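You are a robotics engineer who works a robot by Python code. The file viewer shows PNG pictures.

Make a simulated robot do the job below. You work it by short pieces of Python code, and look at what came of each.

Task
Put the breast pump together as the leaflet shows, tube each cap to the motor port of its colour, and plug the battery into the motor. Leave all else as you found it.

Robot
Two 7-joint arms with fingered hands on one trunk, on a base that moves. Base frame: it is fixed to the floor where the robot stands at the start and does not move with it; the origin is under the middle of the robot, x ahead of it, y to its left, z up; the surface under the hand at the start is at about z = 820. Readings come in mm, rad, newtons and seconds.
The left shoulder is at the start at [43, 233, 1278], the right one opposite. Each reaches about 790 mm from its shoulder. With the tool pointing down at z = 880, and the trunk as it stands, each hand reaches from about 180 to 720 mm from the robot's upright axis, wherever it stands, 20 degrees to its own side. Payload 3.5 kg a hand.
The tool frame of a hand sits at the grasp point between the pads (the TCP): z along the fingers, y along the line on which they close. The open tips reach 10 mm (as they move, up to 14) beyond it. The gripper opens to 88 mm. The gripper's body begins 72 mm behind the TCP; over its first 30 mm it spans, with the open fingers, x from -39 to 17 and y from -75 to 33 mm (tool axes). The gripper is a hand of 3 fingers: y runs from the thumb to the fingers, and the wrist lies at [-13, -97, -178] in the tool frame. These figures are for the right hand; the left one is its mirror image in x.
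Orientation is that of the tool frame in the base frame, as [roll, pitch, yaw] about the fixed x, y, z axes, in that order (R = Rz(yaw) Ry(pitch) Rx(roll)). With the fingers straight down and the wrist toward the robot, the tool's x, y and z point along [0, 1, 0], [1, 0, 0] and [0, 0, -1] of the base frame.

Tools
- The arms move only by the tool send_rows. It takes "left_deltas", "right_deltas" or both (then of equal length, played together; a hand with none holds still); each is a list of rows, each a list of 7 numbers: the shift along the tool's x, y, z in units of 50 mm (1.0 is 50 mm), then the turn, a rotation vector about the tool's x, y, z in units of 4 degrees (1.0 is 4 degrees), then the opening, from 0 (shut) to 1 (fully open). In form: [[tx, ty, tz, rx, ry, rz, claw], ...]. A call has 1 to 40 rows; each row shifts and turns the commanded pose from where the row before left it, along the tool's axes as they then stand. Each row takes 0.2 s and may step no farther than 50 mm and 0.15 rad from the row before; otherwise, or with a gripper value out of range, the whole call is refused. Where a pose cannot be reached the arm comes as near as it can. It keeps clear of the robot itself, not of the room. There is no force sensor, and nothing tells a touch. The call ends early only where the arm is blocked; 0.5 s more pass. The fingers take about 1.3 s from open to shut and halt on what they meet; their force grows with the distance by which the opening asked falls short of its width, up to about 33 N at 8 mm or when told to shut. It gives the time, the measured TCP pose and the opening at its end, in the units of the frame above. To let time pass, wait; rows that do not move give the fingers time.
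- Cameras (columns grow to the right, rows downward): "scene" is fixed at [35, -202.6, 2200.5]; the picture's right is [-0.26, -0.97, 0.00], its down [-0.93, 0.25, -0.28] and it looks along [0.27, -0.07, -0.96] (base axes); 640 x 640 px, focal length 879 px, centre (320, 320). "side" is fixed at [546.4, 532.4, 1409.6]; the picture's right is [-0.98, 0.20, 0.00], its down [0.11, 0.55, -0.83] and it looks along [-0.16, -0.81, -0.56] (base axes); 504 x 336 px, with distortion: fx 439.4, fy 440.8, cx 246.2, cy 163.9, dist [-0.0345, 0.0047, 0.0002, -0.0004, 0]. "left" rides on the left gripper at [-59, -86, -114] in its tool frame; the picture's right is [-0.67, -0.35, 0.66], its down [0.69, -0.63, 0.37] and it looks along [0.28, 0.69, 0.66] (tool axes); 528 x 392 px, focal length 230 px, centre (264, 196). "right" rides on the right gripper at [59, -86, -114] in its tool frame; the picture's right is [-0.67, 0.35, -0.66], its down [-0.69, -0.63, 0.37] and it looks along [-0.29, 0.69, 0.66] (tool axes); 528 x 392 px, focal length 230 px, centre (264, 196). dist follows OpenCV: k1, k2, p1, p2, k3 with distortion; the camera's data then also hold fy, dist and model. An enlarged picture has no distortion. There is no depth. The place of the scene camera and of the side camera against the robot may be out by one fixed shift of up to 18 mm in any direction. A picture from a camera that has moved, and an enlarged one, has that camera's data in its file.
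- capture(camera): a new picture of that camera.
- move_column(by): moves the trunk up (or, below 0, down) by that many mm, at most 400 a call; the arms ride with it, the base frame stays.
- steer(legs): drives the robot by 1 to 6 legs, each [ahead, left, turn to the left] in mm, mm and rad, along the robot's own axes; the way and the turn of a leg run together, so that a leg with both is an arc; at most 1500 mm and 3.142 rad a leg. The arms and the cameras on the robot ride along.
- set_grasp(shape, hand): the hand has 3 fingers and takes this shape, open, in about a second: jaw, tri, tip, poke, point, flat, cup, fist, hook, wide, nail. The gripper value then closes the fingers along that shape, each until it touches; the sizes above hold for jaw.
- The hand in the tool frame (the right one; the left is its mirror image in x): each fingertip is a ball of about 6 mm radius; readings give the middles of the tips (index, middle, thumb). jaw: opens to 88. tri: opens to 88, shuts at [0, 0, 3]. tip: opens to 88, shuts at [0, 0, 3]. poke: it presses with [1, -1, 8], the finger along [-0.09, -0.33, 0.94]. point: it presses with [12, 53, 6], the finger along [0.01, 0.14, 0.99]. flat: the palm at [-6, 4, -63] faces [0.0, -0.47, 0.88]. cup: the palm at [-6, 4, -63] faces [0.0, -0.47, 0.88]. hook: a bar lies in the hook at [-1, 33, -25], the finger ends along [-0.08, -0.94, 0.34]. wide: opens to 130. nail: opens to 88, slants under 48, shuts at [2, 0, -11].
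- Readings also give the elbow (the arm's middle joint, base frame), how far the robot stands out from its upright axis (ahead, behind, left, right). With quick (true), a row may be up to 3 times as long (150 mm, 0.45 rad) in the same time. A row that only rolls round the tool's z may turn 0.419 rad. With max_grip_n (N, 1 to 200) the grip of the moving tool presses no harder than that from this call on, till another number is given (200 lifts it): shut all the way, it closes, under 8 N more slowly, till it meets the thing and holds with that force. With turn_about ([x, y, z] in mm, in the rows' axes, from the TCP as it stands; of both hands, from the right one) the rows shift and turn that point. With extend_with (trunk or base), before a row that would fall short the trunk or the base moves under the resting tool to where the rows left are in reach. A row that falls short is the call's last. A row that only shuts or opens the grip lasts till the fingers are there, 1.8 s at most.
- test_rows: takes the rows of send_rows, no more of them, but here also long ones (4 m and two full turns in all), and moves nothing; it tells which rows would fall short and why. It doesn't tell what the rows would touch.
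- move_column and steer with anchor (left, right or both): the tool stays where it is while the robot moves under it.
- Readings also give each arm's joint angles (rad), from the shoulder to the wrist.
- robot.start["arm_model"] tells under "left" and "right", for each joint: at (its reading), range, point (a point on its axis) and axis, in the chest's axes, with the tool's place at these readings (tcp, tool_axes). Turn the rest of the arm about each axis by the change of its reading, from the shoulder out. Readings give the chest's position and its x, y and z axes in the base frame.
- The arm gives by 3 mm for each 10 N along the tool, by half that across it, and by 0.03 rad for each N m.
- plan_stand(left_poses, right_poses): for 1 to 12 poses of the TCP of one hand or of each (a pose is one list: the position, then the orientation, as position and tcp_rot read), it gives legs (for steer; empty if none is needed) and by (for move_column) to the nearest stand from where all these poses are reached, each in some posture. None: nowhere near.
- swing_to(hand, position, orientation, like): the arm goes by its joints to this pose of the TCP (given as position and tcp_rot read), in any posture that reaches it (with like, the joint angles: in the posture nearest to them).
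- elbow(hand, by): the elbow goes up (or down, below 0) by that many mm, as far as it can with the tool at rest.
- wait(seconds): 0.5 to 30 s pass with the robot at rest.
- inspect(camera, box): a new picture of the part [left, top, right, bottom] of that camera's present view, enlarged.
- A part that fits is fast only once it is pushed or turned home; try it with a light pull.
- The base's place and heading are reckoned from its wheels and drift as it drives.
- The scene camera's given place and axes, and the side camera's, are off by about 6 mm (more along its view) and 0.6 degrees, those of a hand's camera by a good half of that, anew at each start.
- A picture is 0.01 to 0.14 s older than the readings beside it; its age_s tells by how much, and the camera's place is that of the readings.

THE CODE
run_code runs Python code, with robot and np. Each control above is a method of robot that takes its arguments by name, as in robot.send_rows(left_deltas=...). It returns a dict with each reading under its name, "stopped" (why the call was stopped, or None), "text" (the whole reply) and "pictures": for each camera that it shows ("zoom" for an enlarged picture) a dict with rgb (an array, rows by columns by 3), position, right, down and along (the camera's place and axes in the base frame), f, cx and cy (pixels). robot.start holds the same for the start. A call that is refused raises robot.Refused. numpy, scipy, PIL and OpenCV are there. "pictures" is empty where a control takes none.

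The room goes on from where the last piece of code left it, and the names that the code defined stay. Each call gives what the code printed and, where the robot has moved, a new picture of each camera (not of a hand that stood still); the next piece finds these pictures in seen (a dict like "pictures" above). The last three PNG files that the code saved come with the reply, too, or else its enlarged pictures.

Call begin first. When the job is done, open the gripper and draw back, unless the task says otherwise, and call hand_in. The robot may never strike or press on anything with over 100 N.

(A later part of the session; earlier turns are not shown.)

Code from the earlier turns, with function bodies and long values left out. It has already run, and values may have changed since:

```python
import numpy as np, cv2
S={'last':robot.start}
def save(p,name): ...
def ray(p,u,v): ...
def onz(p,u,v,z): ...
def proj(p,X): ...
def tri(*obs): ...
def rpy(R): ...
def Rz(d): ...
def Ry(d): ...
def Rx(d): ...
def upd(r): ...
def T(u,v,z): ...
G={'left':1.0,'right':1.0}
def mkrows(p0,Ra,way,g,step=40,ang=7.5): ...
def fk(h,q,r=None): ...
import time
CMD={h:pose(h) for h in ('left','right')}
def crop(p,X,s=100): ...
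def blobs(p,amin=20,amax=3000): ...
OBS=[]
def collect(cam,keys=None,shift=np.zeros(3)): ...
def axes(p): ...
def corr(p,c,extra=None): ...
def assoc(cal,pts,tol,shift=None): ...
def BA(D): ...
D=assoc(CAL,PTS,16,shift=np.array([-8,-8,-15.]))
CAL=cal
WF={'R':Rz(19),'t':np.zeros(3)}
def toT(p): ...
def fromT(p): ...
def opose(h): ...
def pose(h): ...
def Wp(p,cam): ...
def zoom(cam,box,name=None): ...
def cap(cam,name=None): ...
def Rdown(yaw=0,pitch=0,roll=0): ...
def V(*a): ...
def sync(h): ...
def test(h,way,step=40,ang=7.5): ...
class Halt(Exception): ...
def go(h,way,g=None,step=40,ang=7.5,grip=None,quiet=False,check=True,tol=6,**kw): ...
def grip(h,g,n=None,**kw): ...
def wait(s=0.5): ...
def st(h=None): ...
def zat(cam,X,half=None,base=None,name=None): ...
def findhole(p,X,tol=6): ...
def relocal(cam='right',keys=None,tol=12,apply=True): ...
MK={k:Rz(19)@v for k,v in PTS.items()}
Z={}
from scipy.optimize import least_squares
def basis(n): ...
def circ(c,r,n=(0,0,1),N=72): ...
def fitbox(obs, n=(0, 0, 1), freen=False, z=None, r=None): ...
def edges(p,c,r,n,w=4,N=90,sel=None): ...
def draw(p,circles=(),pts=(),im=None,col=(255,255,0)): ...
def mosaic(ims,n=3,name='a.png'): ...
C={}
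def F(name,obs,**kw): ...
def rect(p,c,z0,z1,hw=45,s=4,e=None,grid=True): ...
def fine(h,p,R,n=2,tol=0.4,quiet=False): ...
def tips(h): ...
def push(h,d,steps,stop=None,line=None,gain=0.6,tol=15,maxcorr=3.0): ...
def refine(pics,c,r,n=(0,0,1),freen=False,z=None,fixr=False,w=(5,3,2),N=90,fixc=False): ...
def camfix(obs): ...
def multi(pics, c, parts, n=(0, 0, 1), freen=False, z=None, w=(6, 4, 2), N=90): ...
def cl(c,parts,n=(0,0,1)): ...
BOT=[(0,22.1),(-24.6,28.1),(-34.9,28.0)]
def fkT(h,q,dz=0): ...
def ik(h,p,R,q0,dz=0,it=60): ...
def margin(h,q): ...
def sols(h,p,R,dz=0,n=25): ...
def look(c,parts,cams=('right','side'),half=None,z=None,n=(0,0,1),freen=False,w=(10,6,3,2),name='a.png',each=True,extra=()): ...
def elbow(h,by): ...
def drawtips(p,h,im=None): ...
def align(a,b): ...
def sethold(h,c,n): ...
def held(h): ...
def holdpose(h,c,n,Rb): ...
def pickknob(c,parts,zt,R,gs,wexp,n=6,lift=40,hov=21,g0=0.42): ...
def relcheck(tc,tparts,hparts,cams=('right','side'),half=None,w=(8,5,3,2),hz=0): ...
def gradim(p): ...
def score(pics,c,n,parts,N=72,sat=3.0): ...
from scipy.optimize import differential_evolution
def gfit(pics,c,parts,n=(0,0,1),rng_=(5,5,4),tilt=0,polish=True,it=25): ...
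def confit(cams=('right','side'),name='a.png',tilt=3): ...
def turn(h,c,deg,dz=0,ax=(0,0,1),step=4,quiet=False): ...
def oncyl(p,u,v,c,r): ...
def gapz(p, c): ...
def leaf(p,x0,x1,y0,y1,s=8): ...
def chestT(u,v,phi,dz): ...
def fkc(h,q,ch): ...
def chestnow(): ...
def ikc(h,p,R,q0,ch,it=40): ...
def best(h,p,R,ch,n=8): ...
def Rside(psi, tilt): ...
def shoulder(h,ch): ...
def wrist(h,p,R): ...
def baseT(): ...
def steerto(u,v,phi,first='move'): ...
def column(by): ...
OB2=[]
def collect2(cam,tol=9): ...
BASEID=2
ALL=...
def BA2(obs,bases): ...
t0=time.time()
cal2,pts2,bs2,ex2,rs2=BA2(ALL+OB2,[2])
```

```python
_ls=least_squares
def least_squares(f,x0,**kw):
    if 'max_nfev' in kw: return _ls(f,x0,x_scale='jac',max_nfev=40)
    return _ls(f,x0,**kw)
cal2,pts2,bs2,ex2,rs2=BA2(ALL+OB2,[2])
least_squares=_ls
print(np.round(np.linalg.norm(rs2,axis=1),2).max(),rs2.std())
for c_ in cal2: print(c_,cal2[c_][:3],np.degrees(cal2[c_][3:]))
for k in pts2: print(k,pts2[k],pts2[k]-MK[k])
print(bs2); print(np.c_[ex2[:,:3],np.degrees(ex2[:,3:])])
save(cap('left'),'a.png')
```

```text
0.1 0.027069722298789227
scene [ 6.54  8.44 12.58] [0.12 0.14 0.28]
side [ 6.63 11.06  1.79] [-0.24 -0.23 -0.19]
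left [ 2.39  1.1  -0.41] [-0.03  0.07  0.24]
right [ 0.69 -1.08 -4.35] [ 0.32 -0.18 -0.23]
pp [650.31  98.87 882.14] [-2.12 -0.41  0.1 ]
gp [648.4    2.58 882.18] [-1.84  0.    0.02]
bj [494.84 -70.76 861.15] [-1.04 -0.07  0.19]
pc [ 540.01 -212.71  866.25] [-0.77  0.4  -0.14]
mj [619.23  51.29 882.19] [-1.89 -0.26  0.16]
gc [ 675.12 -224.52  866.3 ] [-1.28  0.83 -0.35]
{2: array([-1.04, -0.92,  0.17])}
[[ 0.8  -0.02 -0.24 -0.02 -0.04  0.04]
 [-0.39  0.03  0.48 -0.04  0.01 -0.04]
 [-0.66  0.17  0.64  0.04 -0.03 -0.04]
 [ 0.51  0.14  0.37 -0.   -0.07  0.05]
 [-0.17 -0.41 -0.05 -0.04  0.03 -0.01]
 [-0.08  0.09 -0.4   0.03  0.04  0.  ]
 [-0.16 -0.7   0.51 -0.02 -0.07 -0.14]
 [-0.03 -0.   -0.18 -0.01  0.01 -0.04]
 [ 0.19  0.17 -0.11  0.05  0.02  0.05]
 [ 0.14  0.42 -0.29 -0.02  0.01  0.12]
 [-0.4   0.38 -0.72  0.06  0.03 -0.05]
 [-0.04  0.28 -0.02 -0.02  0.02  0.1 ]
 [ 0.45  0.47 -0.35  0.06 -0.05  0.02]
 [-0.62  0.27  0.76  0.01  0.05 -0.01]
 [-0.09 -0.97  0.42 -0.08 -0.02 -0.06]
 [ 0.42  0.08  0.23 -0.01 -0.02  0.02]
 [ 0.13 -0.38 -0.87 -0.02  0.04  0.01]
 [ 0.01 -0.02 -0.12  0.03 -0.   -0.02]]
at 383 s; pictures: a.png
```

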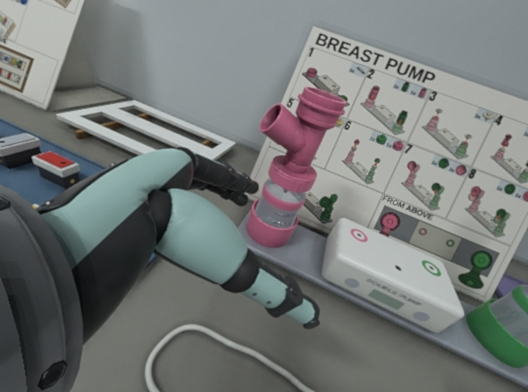

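```python
CAL=cal2; MK=pts2; b=bs2[2]; Q=Rz(b[2]); WF['R']=Q@WF['R']; WF['t']=Q@WF['t']+V(b[0],b[1],0); sync('left'); sync('right')
for k in list(Z):
    if Z[k].get('cam') in('scene','side'): Z[k]=Wp(Z[k]['raw'],Z[k]['cam'])
src={'gsh_stem':('s1','d2'),'gcov_knob':('s3','d3'),'pcov_knob':('s4','d4'),'y1':('s4','d4'),'y2':('s6','d4'),'psh_stem':('s6','d5'),'pring':('s7','d7'),'gring':('s8','d6'),'pconn_top':('s1','d2'),'gconn_top':('s3','d5')}
for k,(a,d) in src.items():
    c0,r0,_=C[k]
    if 'stem' in k: r0=13.3
    f=gfit([Z[a],Z[d]],c0,[(0,r0)],rng_=(4,4,3)); print(k,f[0],f[0]-c0,f[2]); C[k]=(f[0],r0,V(0,0,1))
TOW=[(0,22),(0.5,19.3),(-7.2,24.67),(-83.9,28.1),(-100.85,28.06)]
def tower(c,cams=('scene','side'),name='a.png',tilt=2):
    ps=[]
    for k in cams:
        b=cap(k)
        if k=='scene': ps+=[zat(k,c-V(0,0,70),base=b)]
        elif k=='side': ps+=[zat(k,c-V(0,0,20),base=b),zat(k,c-V(0,0,115),base=b)]
        else: ps.append(zat(k,c-V(0,0,70),75,b))
    f=gfit(ps,c,TOW,rng_=(4,4,4),tilt=tilt,it=30); bt=f[0]-f[1]*(f[0][2]-930.5)
    g=gfit(ps,bt,BOT[1:],n=f[1],rng_=(2,2,2)); print('top',f[0],'tilt',f[1][:2]*57.3,f[2],'bottle',g[0],g[2],'top-mouth %.2f'%(f[0][2]-g[0][2]))
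    mosaic([draw(p,cl(f[0],TOW,f[1])+cl(g[0],BOT[1:],f[1])) for p in ps],3 if len(ps)<4 else 2,name); return f,g
fp,gp_=tower(V(640,212,1024.5)); fg,gg_=tower(V(635,-111,1024.5),name='b.png')
```

```text
gsh_stem [ 717.65 -318.12  882.39] [-1.06  1.23 -0.64] ((125, 141), 88)
gcov_knob [ 624.15 -456.94  843.54] [-0.36  1.4  -0.73] ((137, 167), 103)
pcov_knob [ 570.29 -314.93  843.54] [-0.67  0.95 -0.26] ((168, 175), 137)
y1 [ 476.59 -301.54  843.67] [-0.4   0.71 -0.11] ((164, 174), 141)
y2 [ 434.51 -377.26  843.86] [-0.08  0.85 -0.17] ((163, 167), 131)
psh_stem [ 409.29 -456.3   882.98] [-0.76  2.08 -0.01] ((141, 157), 110)
pring [640.52 211.4  867.14] [-2.31 -1.03  0.2 ] ((165, 176), 142)
gring [ 633.96 -109.34  867.31] [-1.36  0.33 -0.29] ((161, 176), 135)
pconn_top [ 762.43 -231.83  924.76] [-1.5   1.13 -0.6 ] ((171, 176), 143)
gconn_top [ 531.63 -441.02  924.4 ] [-0.15  1.28 -0.58] ((138, 164), 133)
top [ 639.34  211.   1024.58] tilt [-0.08  0.05] ((603, 698), 564) bottle [639.27 211.07 930.88] ((135, 171), 120) top-mouth 93.70
top [ 635.59 -109.4  1024.55] tilt [-0.08  0.13] ((567, 679), 551) bottle [ 635.49 -109.04  931.37] ((100, 143), 130) top-mouth 93.17
at 383 s; pictures: a.png, b.png
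```

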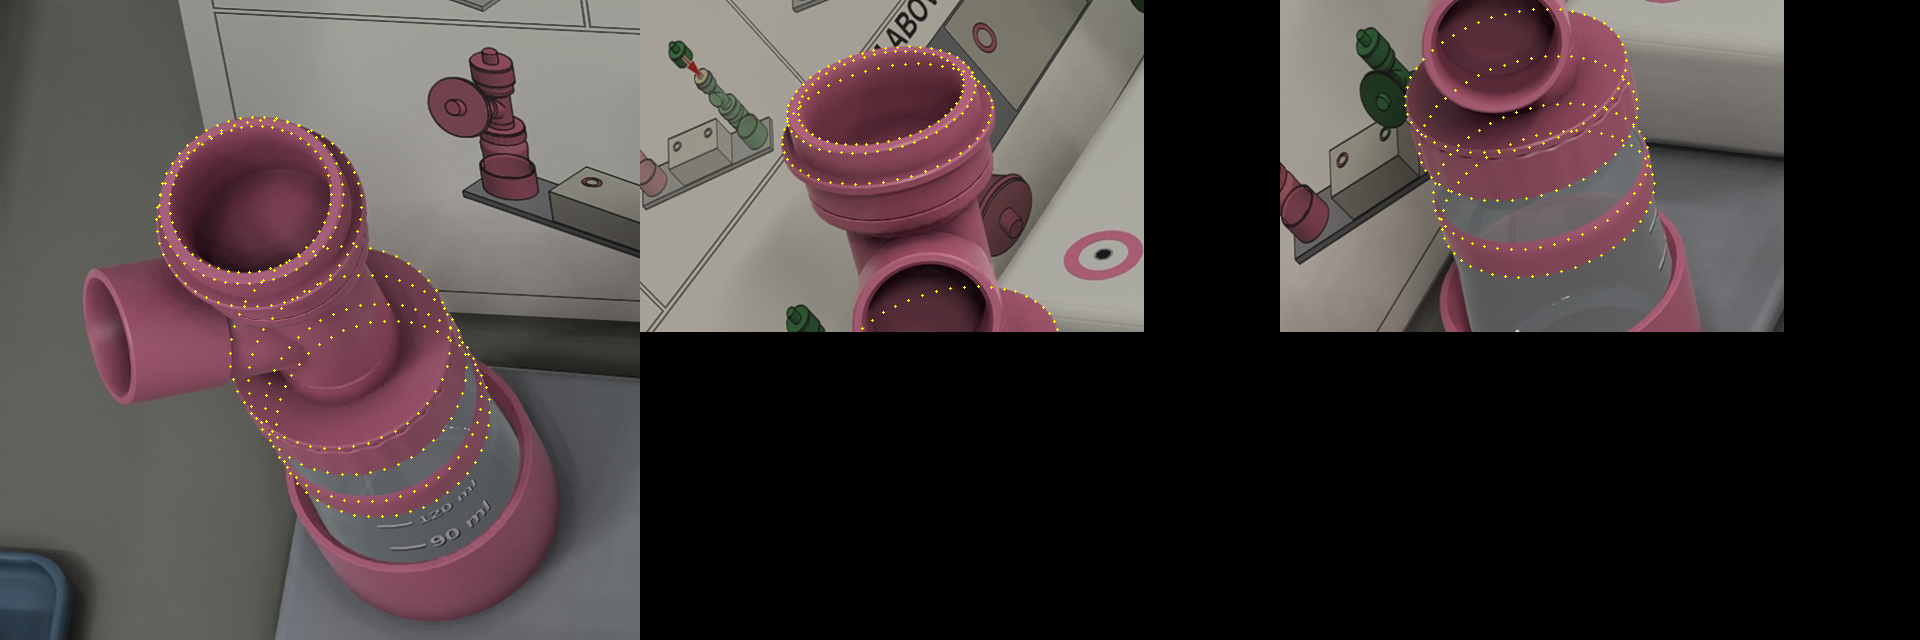

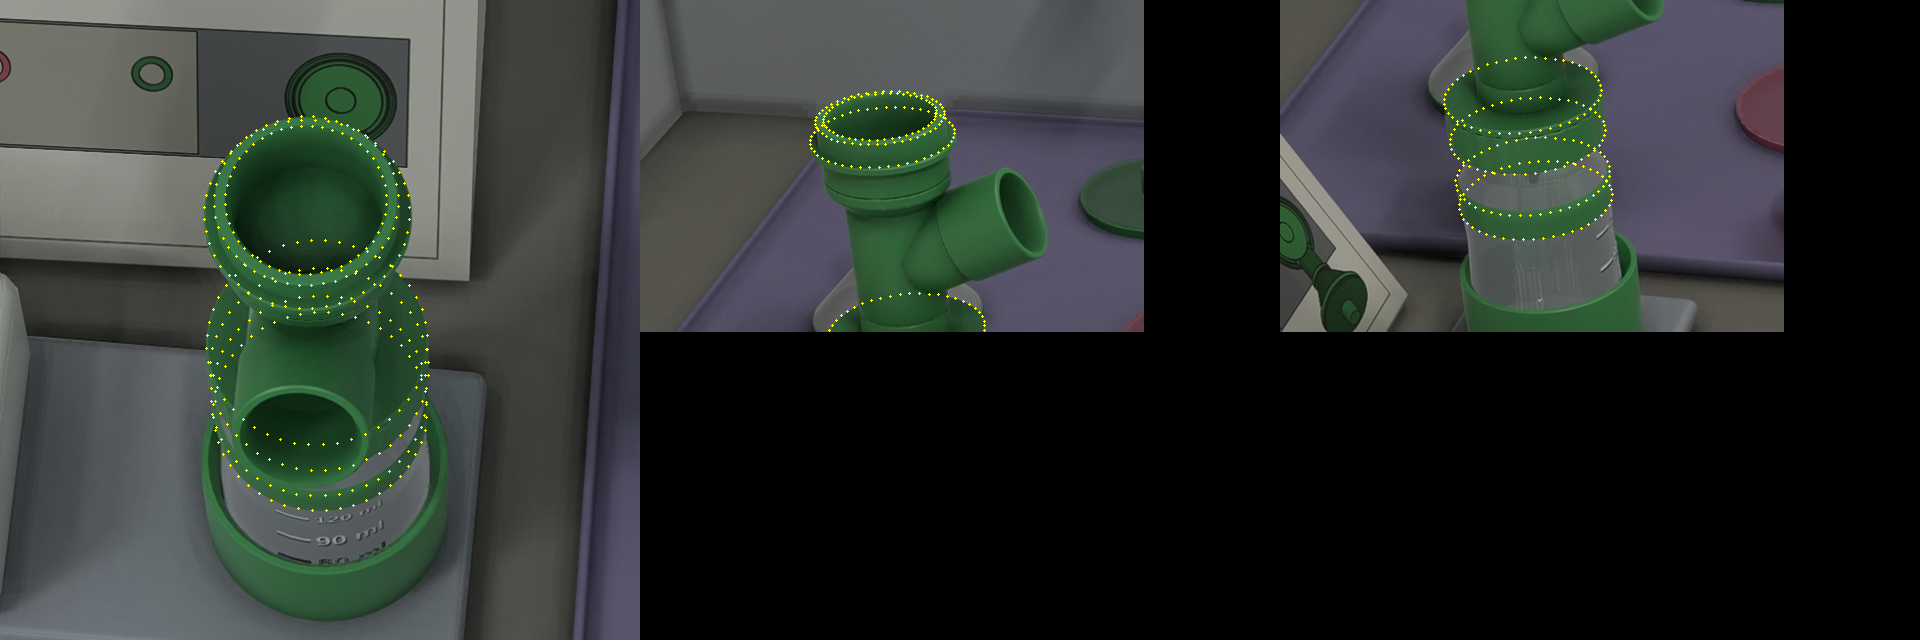

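```python
upd(robot.set_grasp(shape='tri',hand='left')); G['left']=1.0
pB=V(639.3,211.0,930.9); gB=V(635.5,-109.2,931.2)
RL=Rside(-45,28); t=V(pB[0],pB[1],890)-RL@V(0,0,3)
go('left',(t-RL[:,2]*75,RL),g=0.95); fine('left',t-RL[:,2]*45,RL,n=1)
a=zat('left',V(pB[0],pB[1],895),70); print(gfit([a],pB,BOT[1:],rng_=(5,5,0)))
go('left',(t,RL),step=10); st('left'); print(tips('left'))
mosaic([zat('left',V(pB[0],pB[1],895),80),zat('side',V(pB[0],pB[1],895),45),zat('scene',V(pB[0],pB[1],895))['rgb'][150:550]],3)
```

```text
left [591.09 262.11 926.1 ] err [ 0.49  2.41 -0.52] rot [ 0.03  0.06 -0.45] w 81.6 elb [202. 511. 977.]
fine left [609.42 237.66 911.8 ] err [ 0.08 -3.31 -0.73] rot [0.2  0.14 0.  ] elb [213. 482. 976.]
(array([641.07, 208.73, 930.9 ]), array([0., 0., 1.]), ((57, 91), 68))
left [636.51 212.66 892.3 ] err [-0.92 -0.21  0.89] rot [-0.32  0.24 -0.01] w 81.6 elb [229. 441. 973.]
left [636.51 212.66 892.3 ] x [-0.34  0.33 -0.88] y [ 0.71  0.71 -0.01] z [ 0.62 -0.63 -0.47] w 81.6 J [ 0.83  0.25 -0.86  1.34 -0.01 -0.91  2.58] el [229. 441. 973.]
[[ -7.1  46.3   3.9]
 [  6.8  47.9   2.9]
 [ -0.3 -49.4   2.4]]
at 388 s; pictures: scene, left, side, a.png
```

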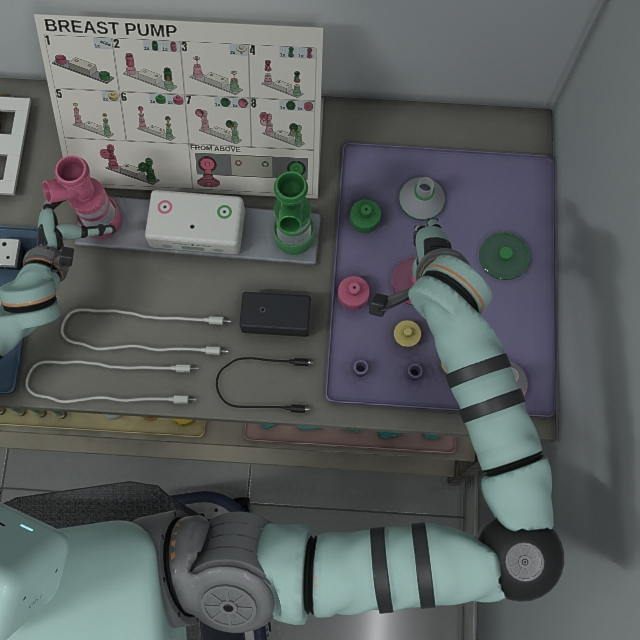

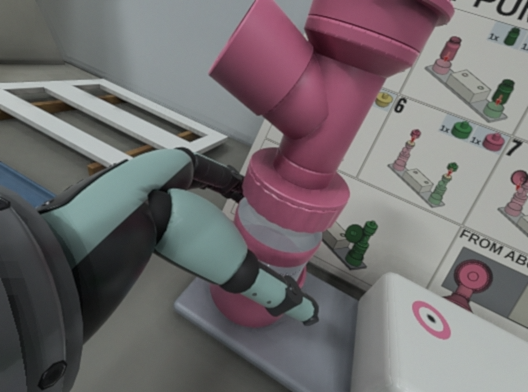

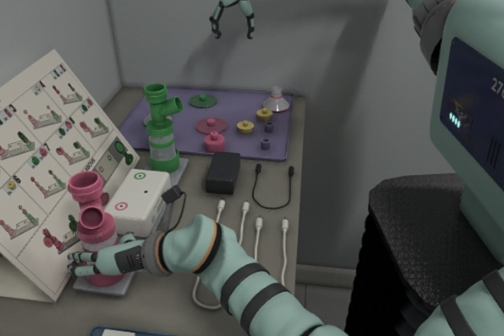

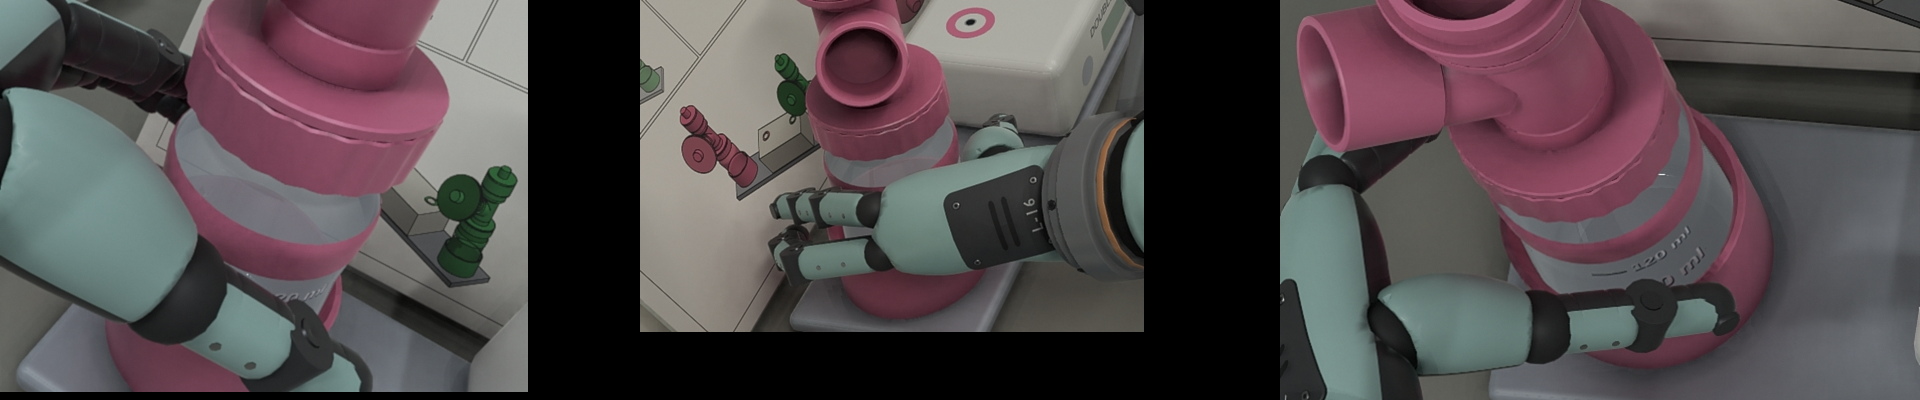

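```python
go('left',(CMD['left'][0]+V(1.5,-1.5,0),None),check=False)
for g in (0.75,0.66,0.6,0.5):
    r=grip('left',g,6,quiet=True); print(g,r['left_width'],tips('left').tolist())
r=grip('left',0.46,10); print(tips('left').tolist())
f,_=tower(V(639.3,211,1024.5),name='b.png'); c=f[0]
R=Rdown(70)
go('right',[(V(520,-20,1100),Rdown(30)),(V(c[0],c[1],1080),R)],g=0.66); st('right')
print(test('right',[(V(c[0],c[1],1018),R),(None,Rdown(20)),(None,Rdown(-30))]))
```

```text
left [640.51 210.87 890.1 ] err [ 1.58 -0.5  -1.31] rot [-0.22  0.07  0.05] w 81.6 elb [230. 439. 976.]
0.75 71.5 [[-7.1, 40.2, 4.9], [6.9, 39.0, 3.1], [-0.2, -38.8, 3.0]]
0.66 58.3 [[-6.4, 36.3, 4.5], [6.7, 34.3, 3.4], [0.5, -32.8, 2.0]]
0.6 50.8 [[-6.4, 31.9, 3.1], [6.8, 32.8, 3.5], [0.8, -30.9, 1.4]]
0.5 50.9 [[-6.4, 31.9, 3.1], [6.8, 32.8, 3.5], [0.0, -30.7, 3.3]]
left [640.29 210.59 890.1 ] err [ 1.37 -0.79 -1.31] rot [-0.32  0.16  0.09] w 50.4 elb [230. 439. 976.]
[[-6.7, 30.5, 4.2], [6.8, 32.8, 3.5], [0.0, -30.7, 3.3]]
top [ 640.25  213.78 1024.71] tilt [-0.01  0.43] ((620, 708), 568) bottle [640.02 212.92 932.09] ((61, 99), 88) top-mouth 92.62
right [ 636.8   214.24 1081.  ] err [-3.45  0.47  1.  ] rot [-0.23 -0.04 -0.04] w 58.2 elb [ 430.  -78. 1160.]
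right [ 636.8   214.24 1081.  ] x [-0.94  0.34 -0.  ] y [ 0.34  0.94 -0.  ] z [ 0. -0. -1.] w 58.2 J [ 1.41  0.52 -0.64  1.12  1.79 -1.64  0.2 ] el [ 430.  -78. 1160.]
every row is in reach
at 398 s; pictures: scene, right, left, side, b.png
```

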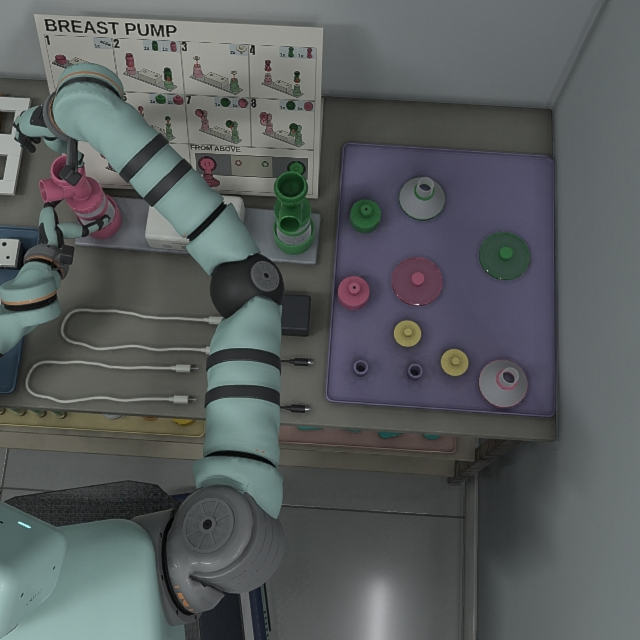

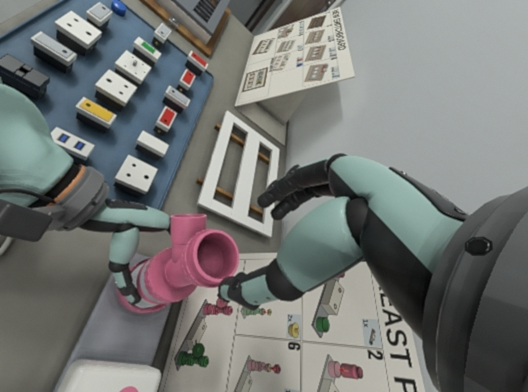

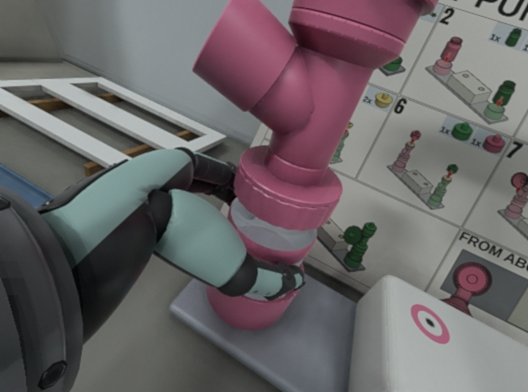

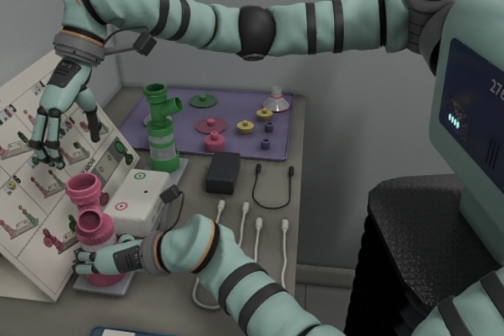

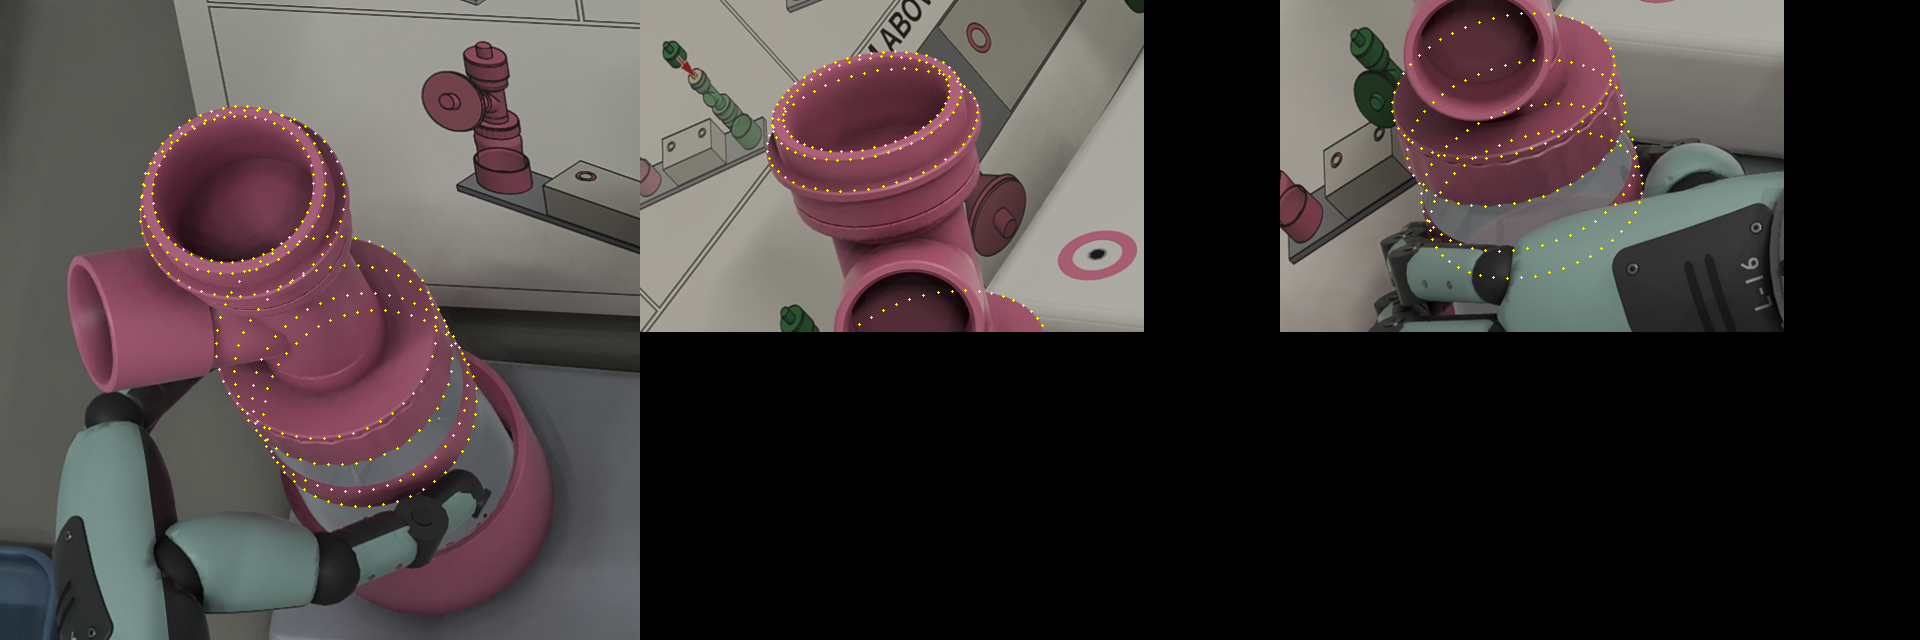

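```python
EL=np.radians(25.5)
def portc(top,hd,n=V(0,0,1)):
    A=align(V(0,0,1),n); d=V(np.cos(np.radians(hd)),np.sin(np.radians(hd)),0)
    return top+A@(d*46.8-V(0,0,33.9)),A@(d*np.cos(EL)+V(0,0,np.sin(EL)))
def porthead(ps,top,h0,span=40,n=V(0,0,1)):
    hs=np.arange(h0-span,h0+span,0.5); s=[score(ps,*portc(top,h,n),[(0,16.8),(0,14.6)]) for h in hs]; return hs[int(np.argmax(s))],round(max(s))
def status(c,hd,name='a.png',cams=('left','side')):
    ps=[]
    for k in cams:
        b=cap(k)
        if k=='side': ps+=[zat(k,c-V(0,0,30),32,base=b),zat(k,c-V(0,0,115),base=b)]
        elif k=='left': ps.append(zat(k,c-V(0,0,100),70,b))
        else: ps.append(zat(k,c-V(0,0,60),70,b))
    f=gfit(ps,c,TOW,rng_=(3,3,3),tilt=1.5,it=25); h=porthead(ps,f[0],hd,n=f[1])
    print('top',f[0],'tilt',f[1][:2]*57.3,f[2],'port',h)
    pc,pn=portc(f[0],h[0],f[1]); mosaic([draw(p,cl(f[0],TOW,f[1])+[(pc,16.8,pn)]) for p in ps],3,name); return f[0],h[0]
def capgrip(c,yaw,n=10,dz=-6):
    R=Rdown(yaw); go('right',(V(c[0],c[1],c[2]+6),R),g=0.64,step=15,quiet=True); fine('right',V(c[0],c[1],c[2]+dz),R,n=1,quiet=True)
    for g in (0.52,0.46,0.38): r=grip('right',g,6,quiet=True)
    r=grip('right',0.3,n,quiet=True); print('grip',r['right_width'],tips('right').tolist())
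def caprelease(up=12):
    grip('right',0.5,quiet=True); grip('right',0.64,quiet=True); sync('right'); go('right',(CMD['right'][0]+V(0,0,up),None),step=12,quiet=True)
capgrip(c,70)
c,hd=status(c,119,'b.png')
push('right',(0,0,-1),[1.5])
turn('right',CMD['right'][0]+CMD['right'][1]@V(0,0.5,0),-90,dz=-0.8)
c,hd=status(c,hd-90); st('left')
```

```text
grip 43.2 [[6.8, 27.7, 2.7], [-7.5, 26.9, 3.9], [-0.4, -27.8, 2.2]]
top [ 637.88  216.98 1026.26] tilt [-1.14  1.35] ((296, 378), 312) port (np.float64(118.5), 203)
meas [ 640.69  211.57 1018.3 ] lag 1.0 side [-0.03 -0.54  0.  ] rot [0. 0. 0.] w 43.2 tipz [2.7 3.9 2.2]
right [ 640.84  212.68 1017.4 ] err [ 0.42 -0.07  0.9 ] rot [0.08 0.22 0.62] w 43.2 elb [ 416.  -18. 1138.]
top [ 640.92  215.48 1024.62] tilt [-0.42  0.71] ((193, 293), 267) port (np.float64(25.0), 59)
left [640.38 211.25 890.  ] x [-0.34  0.33 -0.88] y [ 0.71  0.71 -0.01] z [ 0.62 -0.63 -0.47] w 49.3 J [ 0.84  0.24 -0.86  1.33 -0.01 -0.91  2.58] el [230. 439. 972.]
at 409 s; pictures: scene, right, side, b.png, a.png
```

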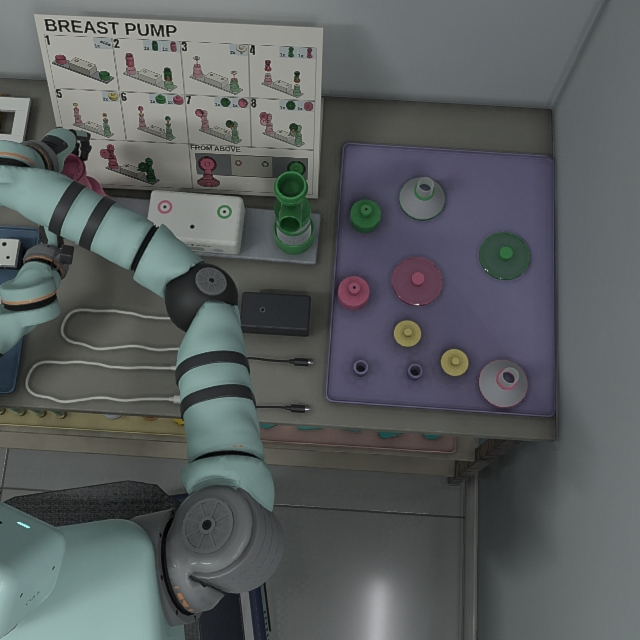

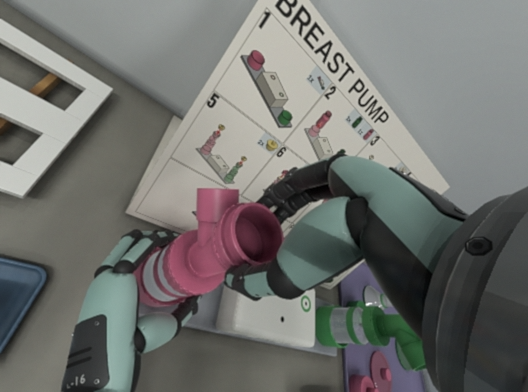

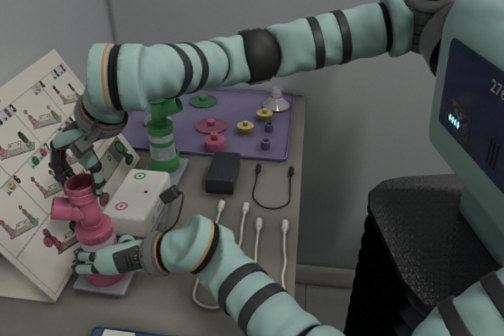

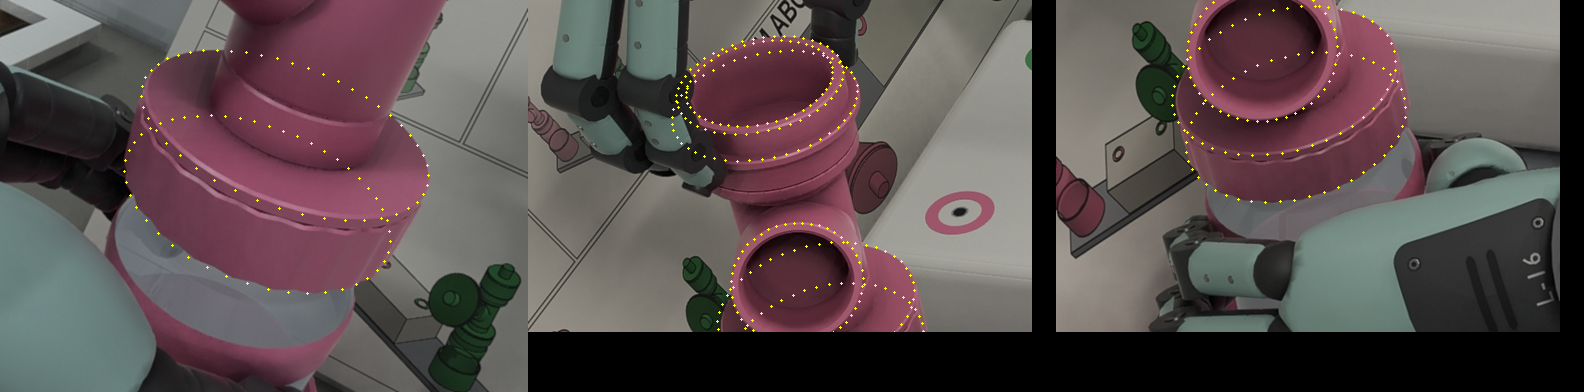

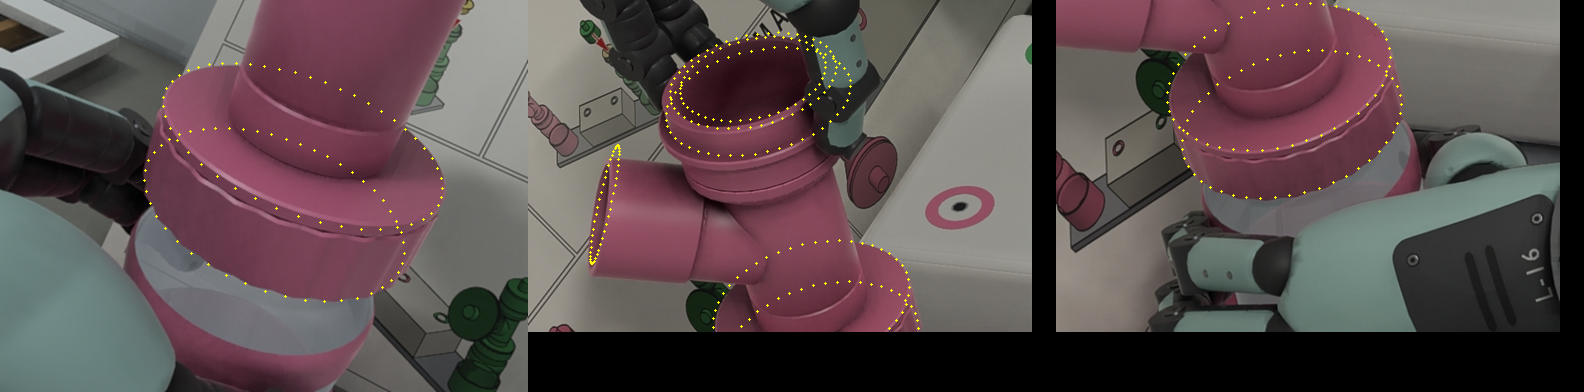

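```python
def gap(c,cams=('left',)):
    ps=[zat(k,V(c[0],c[1],915),{'left':62,'right':50}.get(k)) for k in cams]; up=V(0,0,1)
    def sc_(x): return -(score(ps,V(c[0]+x[0],c[1]+x[1],930.9+x[2]+x[3]),up,[(93.7-83.9,28.1),(93.7-100.85,28.06)],N=120)+score(ps,V(c[0]+x[0],c[1]+x[1],930.9+x[2]),up,BOT[1:],N=120))
    s=differential_evolution(sc_,[(-4,4),(-4,4),(-2.5,2.5),(-7,2)],maxiter=40,popsize=15,seed=1,polish=False,tol=1e-4); x=s.x
    im=[draw(p,cl(V(c[0]+x[0],c[1]+x[1],930.9+x[2]+x[3]),[(9.8,28.1),(-7.15,28.06)])+cl(V(c[0]+x[0],c[1]+x[1],930.9+x[2]),BOT[1:])) for p in ps]
    print('sunk %.2f'%(-x[3]),x[:3],round(-s.fun)); return -x[3],im
ims=gap(pB)[1]
c=V(640.5,212.5,1023.6)
def stroke(c,y0=70,deg=90,n=10,dz=-1.0,first=False):
    if not first: caprelease(12)
    p,R=CMD['right']; go('right',(V(c[0],c[1],c[2]+8),Rdown(y0)),quiet=True)
    capgrip(c,y0,n); push('right',(0,0,-1),[1.5])
    for i in range(2): turn('right',CMD['right'][0]+CMD['right'][1]@V(0,0.5,0),-deg/2,dz=dz/2)
for k in range(2):
    stroke(c); s_,im=gap(pB); ims+=im; c[2]=1024.6-s_; print(S['last']['left_tcp_rot'],tips('left').tolist())
    ims.append(cap('right'))
mosaic(ims,3)
```

```text
sunk 2.01 [2.13 3.37 2.49] 170
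grip 43.3 [[6.9, 28.2, 3.6], [-7.7, 27.3, 3.4], [-0.1, -28.7, 2.4]]
meas [ 641.81  213.55 1017.2 ] lag 0.0 side [1.42 0.18 0.  ] rot [0.18 0.12 0.12] w 43.2 tipz [3.6 3.4 2.4]
right [ 641.13  212.46 1017.9 ] err [ 1.02 -1.17  1.2 ] rot [0.39 0.12 0.02] w 43.2 elb [ 418.  -79. 1119.]
right [ 640.14  213.18 1018.2 ] err [ 0.05 -0.83  2.  ] rot [-0.1   0.22  0.39] w 42.9 elb [ 415.  -13. 1131.]
sunk -1.10 [ 1.21  2.13 -2.19] 187
[-3.131, 1.086, 2.031] [[-7.1, 31.1, 2.8], [7.9, 30.7, 3.1], [-0.9, -30.9, 2.9]]
grip 41.8 [[7.7, 26.3, 4.3], [-6.4, 25.3, 2.6], [-0.4, -27.7, 1.9]]
meas [ 641.15  213.   1021.5 ] lag 2.6 side [-0.35  0.09  0.  ] rot [ 0.08 -0.15  0.  ] w 42.3 tipz [3.7 2.6 2.1]
right [ 644.25  215.35 1019.3 ] err [3.04 2.18 0.9 ] rot [ 0.1  -0.34  0.02] w 42.4 elb [ 420.  -78. 1118.]
right [ 640.53  214.79 1019.1 ] err [-0.67  1.25  1.2 ] rot [-0.06 -0.17 -0.18] w 42.1 elb [ 414.  -17. 1131.]
sunk 4.56 [1.37 3.11 2.49] 191
[-3.13, 1.085, 2.031] [[-6.7, 30.4, 2.8], [6.8, 31.6, 2.4], [-1.0, -29.7, 2.9]]
at 440 s; pictures: scene, side, a.png
```

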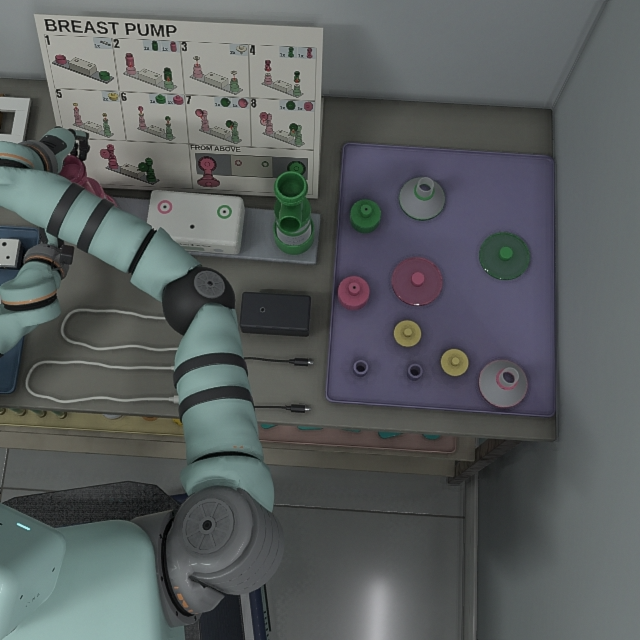

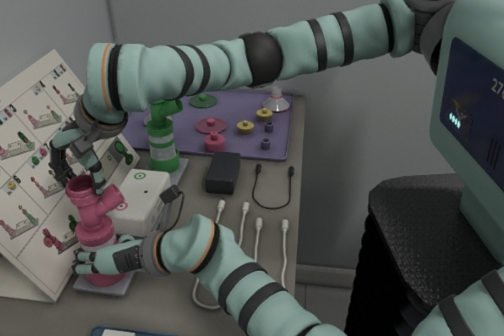

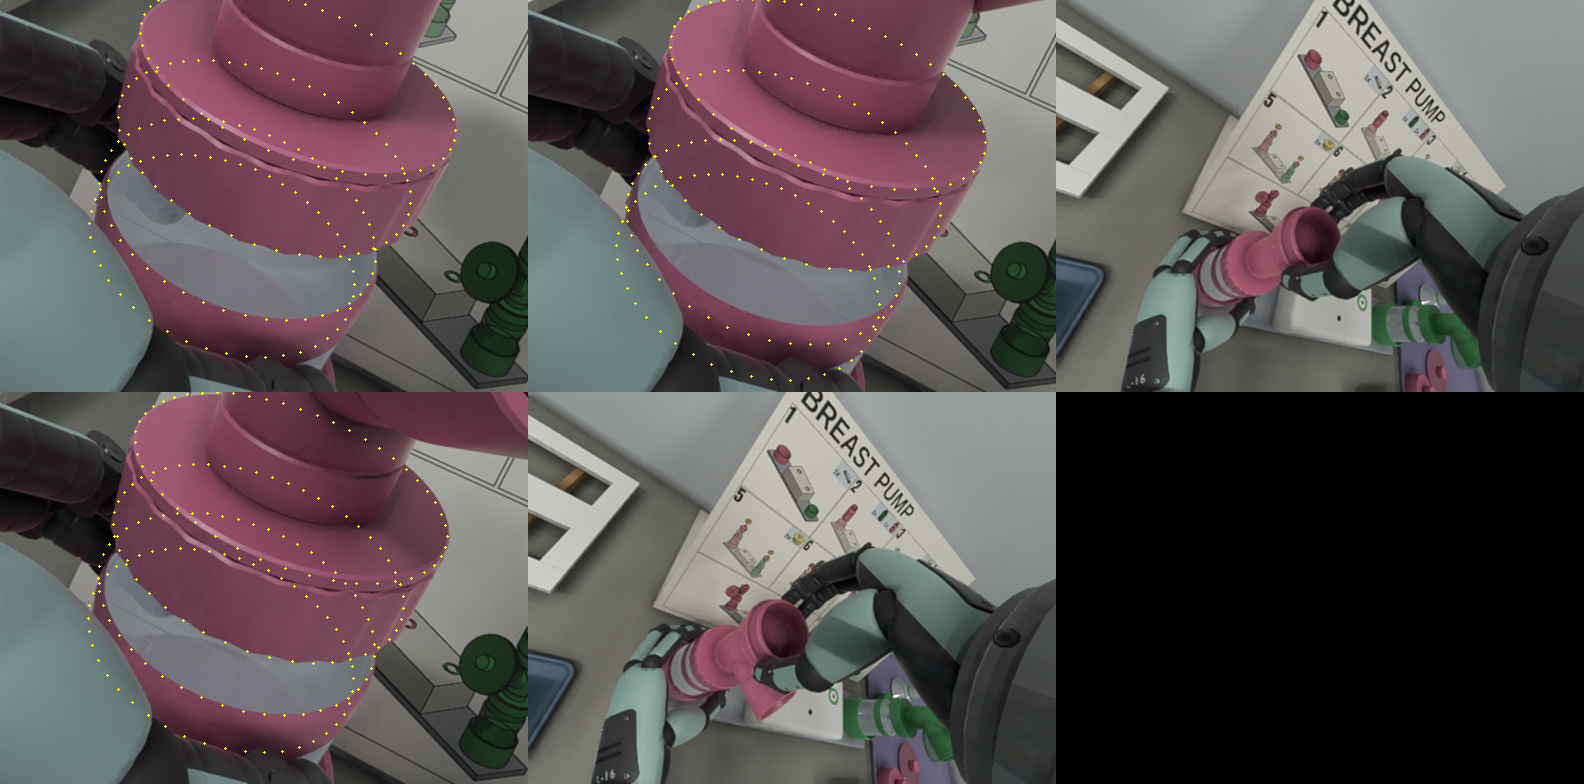

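```python
caprelease(30)
go('right',(V(600,60,1120),Rdown(60)))
def tow2(c,hd,name='a.png'):
    bs=cap('side'); ps=[zat('scene',c-V(0,0,70)),zat('side',c-V(0,0,20),base=bs),zat('side',c-V(0,0,115),base=bs)]
    f=gfit(ps,c,TOW,rng_=(4,4,4),tilt=2,it=30); h=porthead(ps,f[0],hd,n=f[1])
    print('top',f[0],'tilt',f[1][:2]*57.3,f[2],'port',h)
    pc,pn=portc(f[0],h[0],f[1]); mosaic([draw(p,cl(f[0],TOW,f[1])+[(pc,16.8,pn)]) for p in ps],3,name); return f[0],h[0],ps
c,hd,ps=tow2(V(640.5,213,1021),208)
```

```text
right [ 598.11   58.46 1120.7 ] err [-1.89 -1.54  0.7 ] rot [ 0.39  0.04 -0.29] w 56.0 elb [ 398. -202. 1126.]
top [ 639.5   214.66 1021.91] tilt [-0.19  0.8 ] ((603, 691), 566) port (np.float64(213.5), 230)
at 445 s; pictures: scene, right, side, a.png
```

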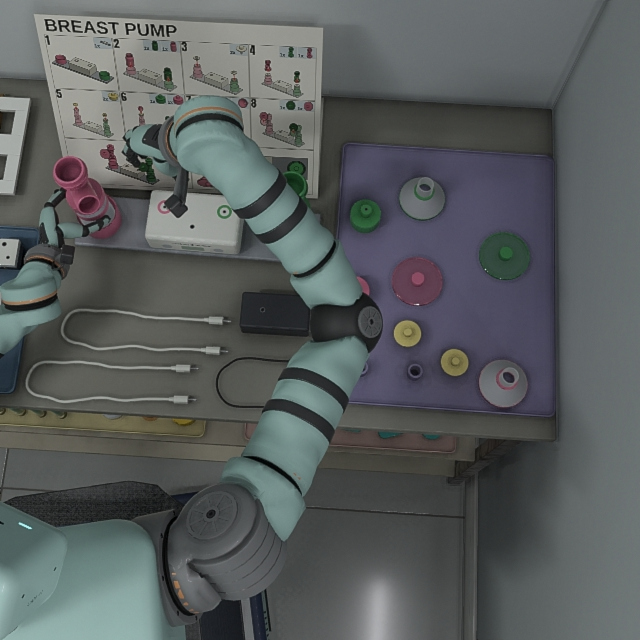

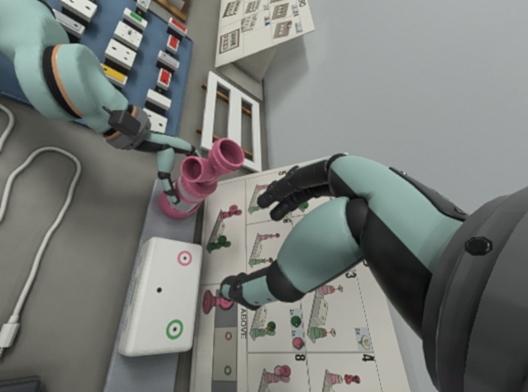

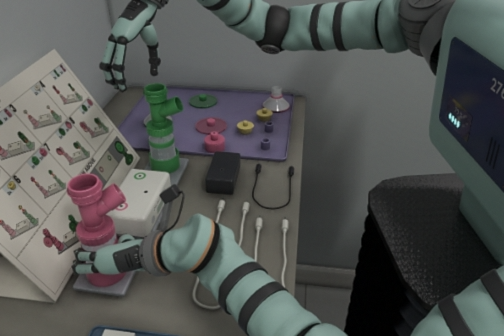

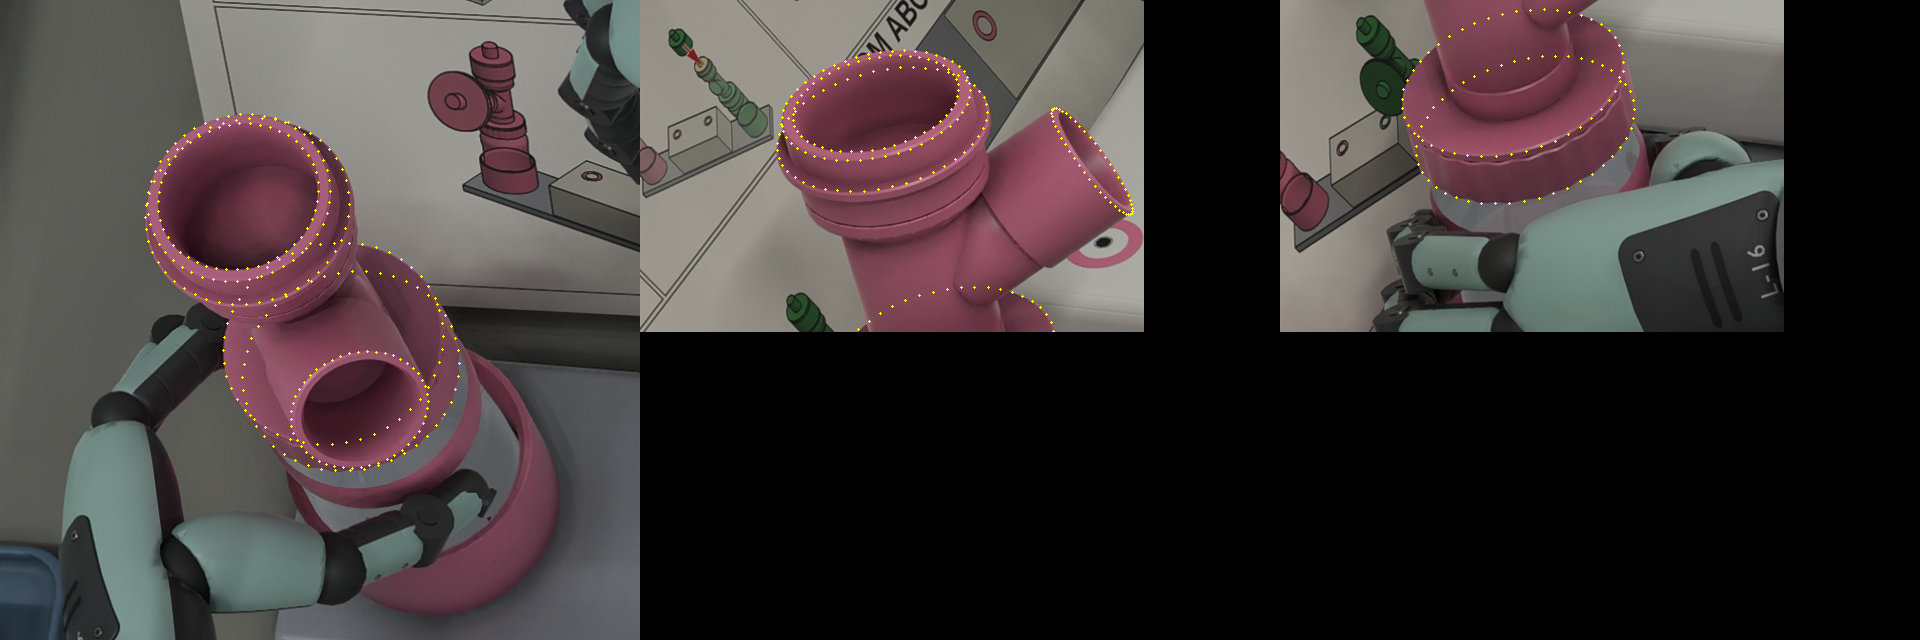

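```python
def strokes(c,hd,k,n=10,y0=70,deg=90,away=V(600,60,1120),ya=60):
    go('right',[(V(c[0],c[1],1085),Rdown(y0))],quiet=True); ims=[]
    for i in range(k):
        stroke(c,y0=y0,deg=deg,n=n,first=(i==0)); c=c-V(0,0,deg/90); hd-=deg
        print('left',pose('left')[0],tips('left').tolist(),'right',tips('right').tolist())
    caprelease(40); go('right',(away,Rdown(ya)),quiet=True)
    return c,hd%360
c,hd=strokes(c,hd,2)
c,hd,ps=tow2(c,hd)
```

```text
grip 43.1 [[6.7, 27.6, 3.1], [-8.1, 28.0, 3.2], [0.3, -27.0, 2.9]]
meas [ 641.    214.64 1013.7 ] lag 1.7 side [0.88 0.83 0.  ] rot [ 0.13  0.01 -0.06] w 42.1 tipz [3.1 2.9 2.9]
right [ 639.93  214.69 1012.1 ] err [0.08 0.62 0.6 ] rot [ 0.33 -0.16 -0.38] w 41.2 elb [ 407.  -61. 1085.]
right [ 640.18  214.89 1013.5 ] err [0.35 0.44 2.5 ] rot [ 0.1   0.28 -0.18] w 41.1 elb [ 397.   10. 1092.]
left [639.18 211.05 892.5 ] [[-7.4, 30.9, 3.9], [7.3, 30.6, 3.2], [-1.2, -30.8, 3.2]] right [[6.7, 27.6, 3.1], [-8.0, 26.5, 4.0], [0.2, -26.8, 1.8]]
grip 42.7 [[6.9, 26.9, 4.6], [-7.8, 28.1, 3.1], [-0.7, -28.0, 2.3]]
meas [ 637.27  214.72 1014.8 ] lag 1.0 side [-0.79  0.15  0.  ] rot [ 0.04  0.11 -0.  ] w 42.8 tipz [4.2 3.1 2.3]
right [ 637.62  214.63 1014.8 ] err [-0.16 -0.2   1.5 ] rot [-0.09 -0.36  0.02] w 42.7 elb [ 404.  -59. 1080.]
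right [ 637.3   214.95 1014.2 ] err [-0.46 -0.27  1.4 ] rot [-0.49  0.18  0.27] w 42.1 elb [ 393.   10. 1091.]
left [638.89 211.26 891.6 ] [[-7.0, 30.0, 4.5], [7.3, 30.6, 3.2], [0.0, -30.5, 3.3]] right [[8.6, 27.1, 4.2], [-8.0, 28.5, 4.9], [-0.7, -28.0, 2.3]]
top [ 639.5   214.95 1019.99] tilt [-0.2   0.99] ((624, 722), 576) port (np.float64(37.0), 163)
at 480 s; pictures: scene, side, a.png
```

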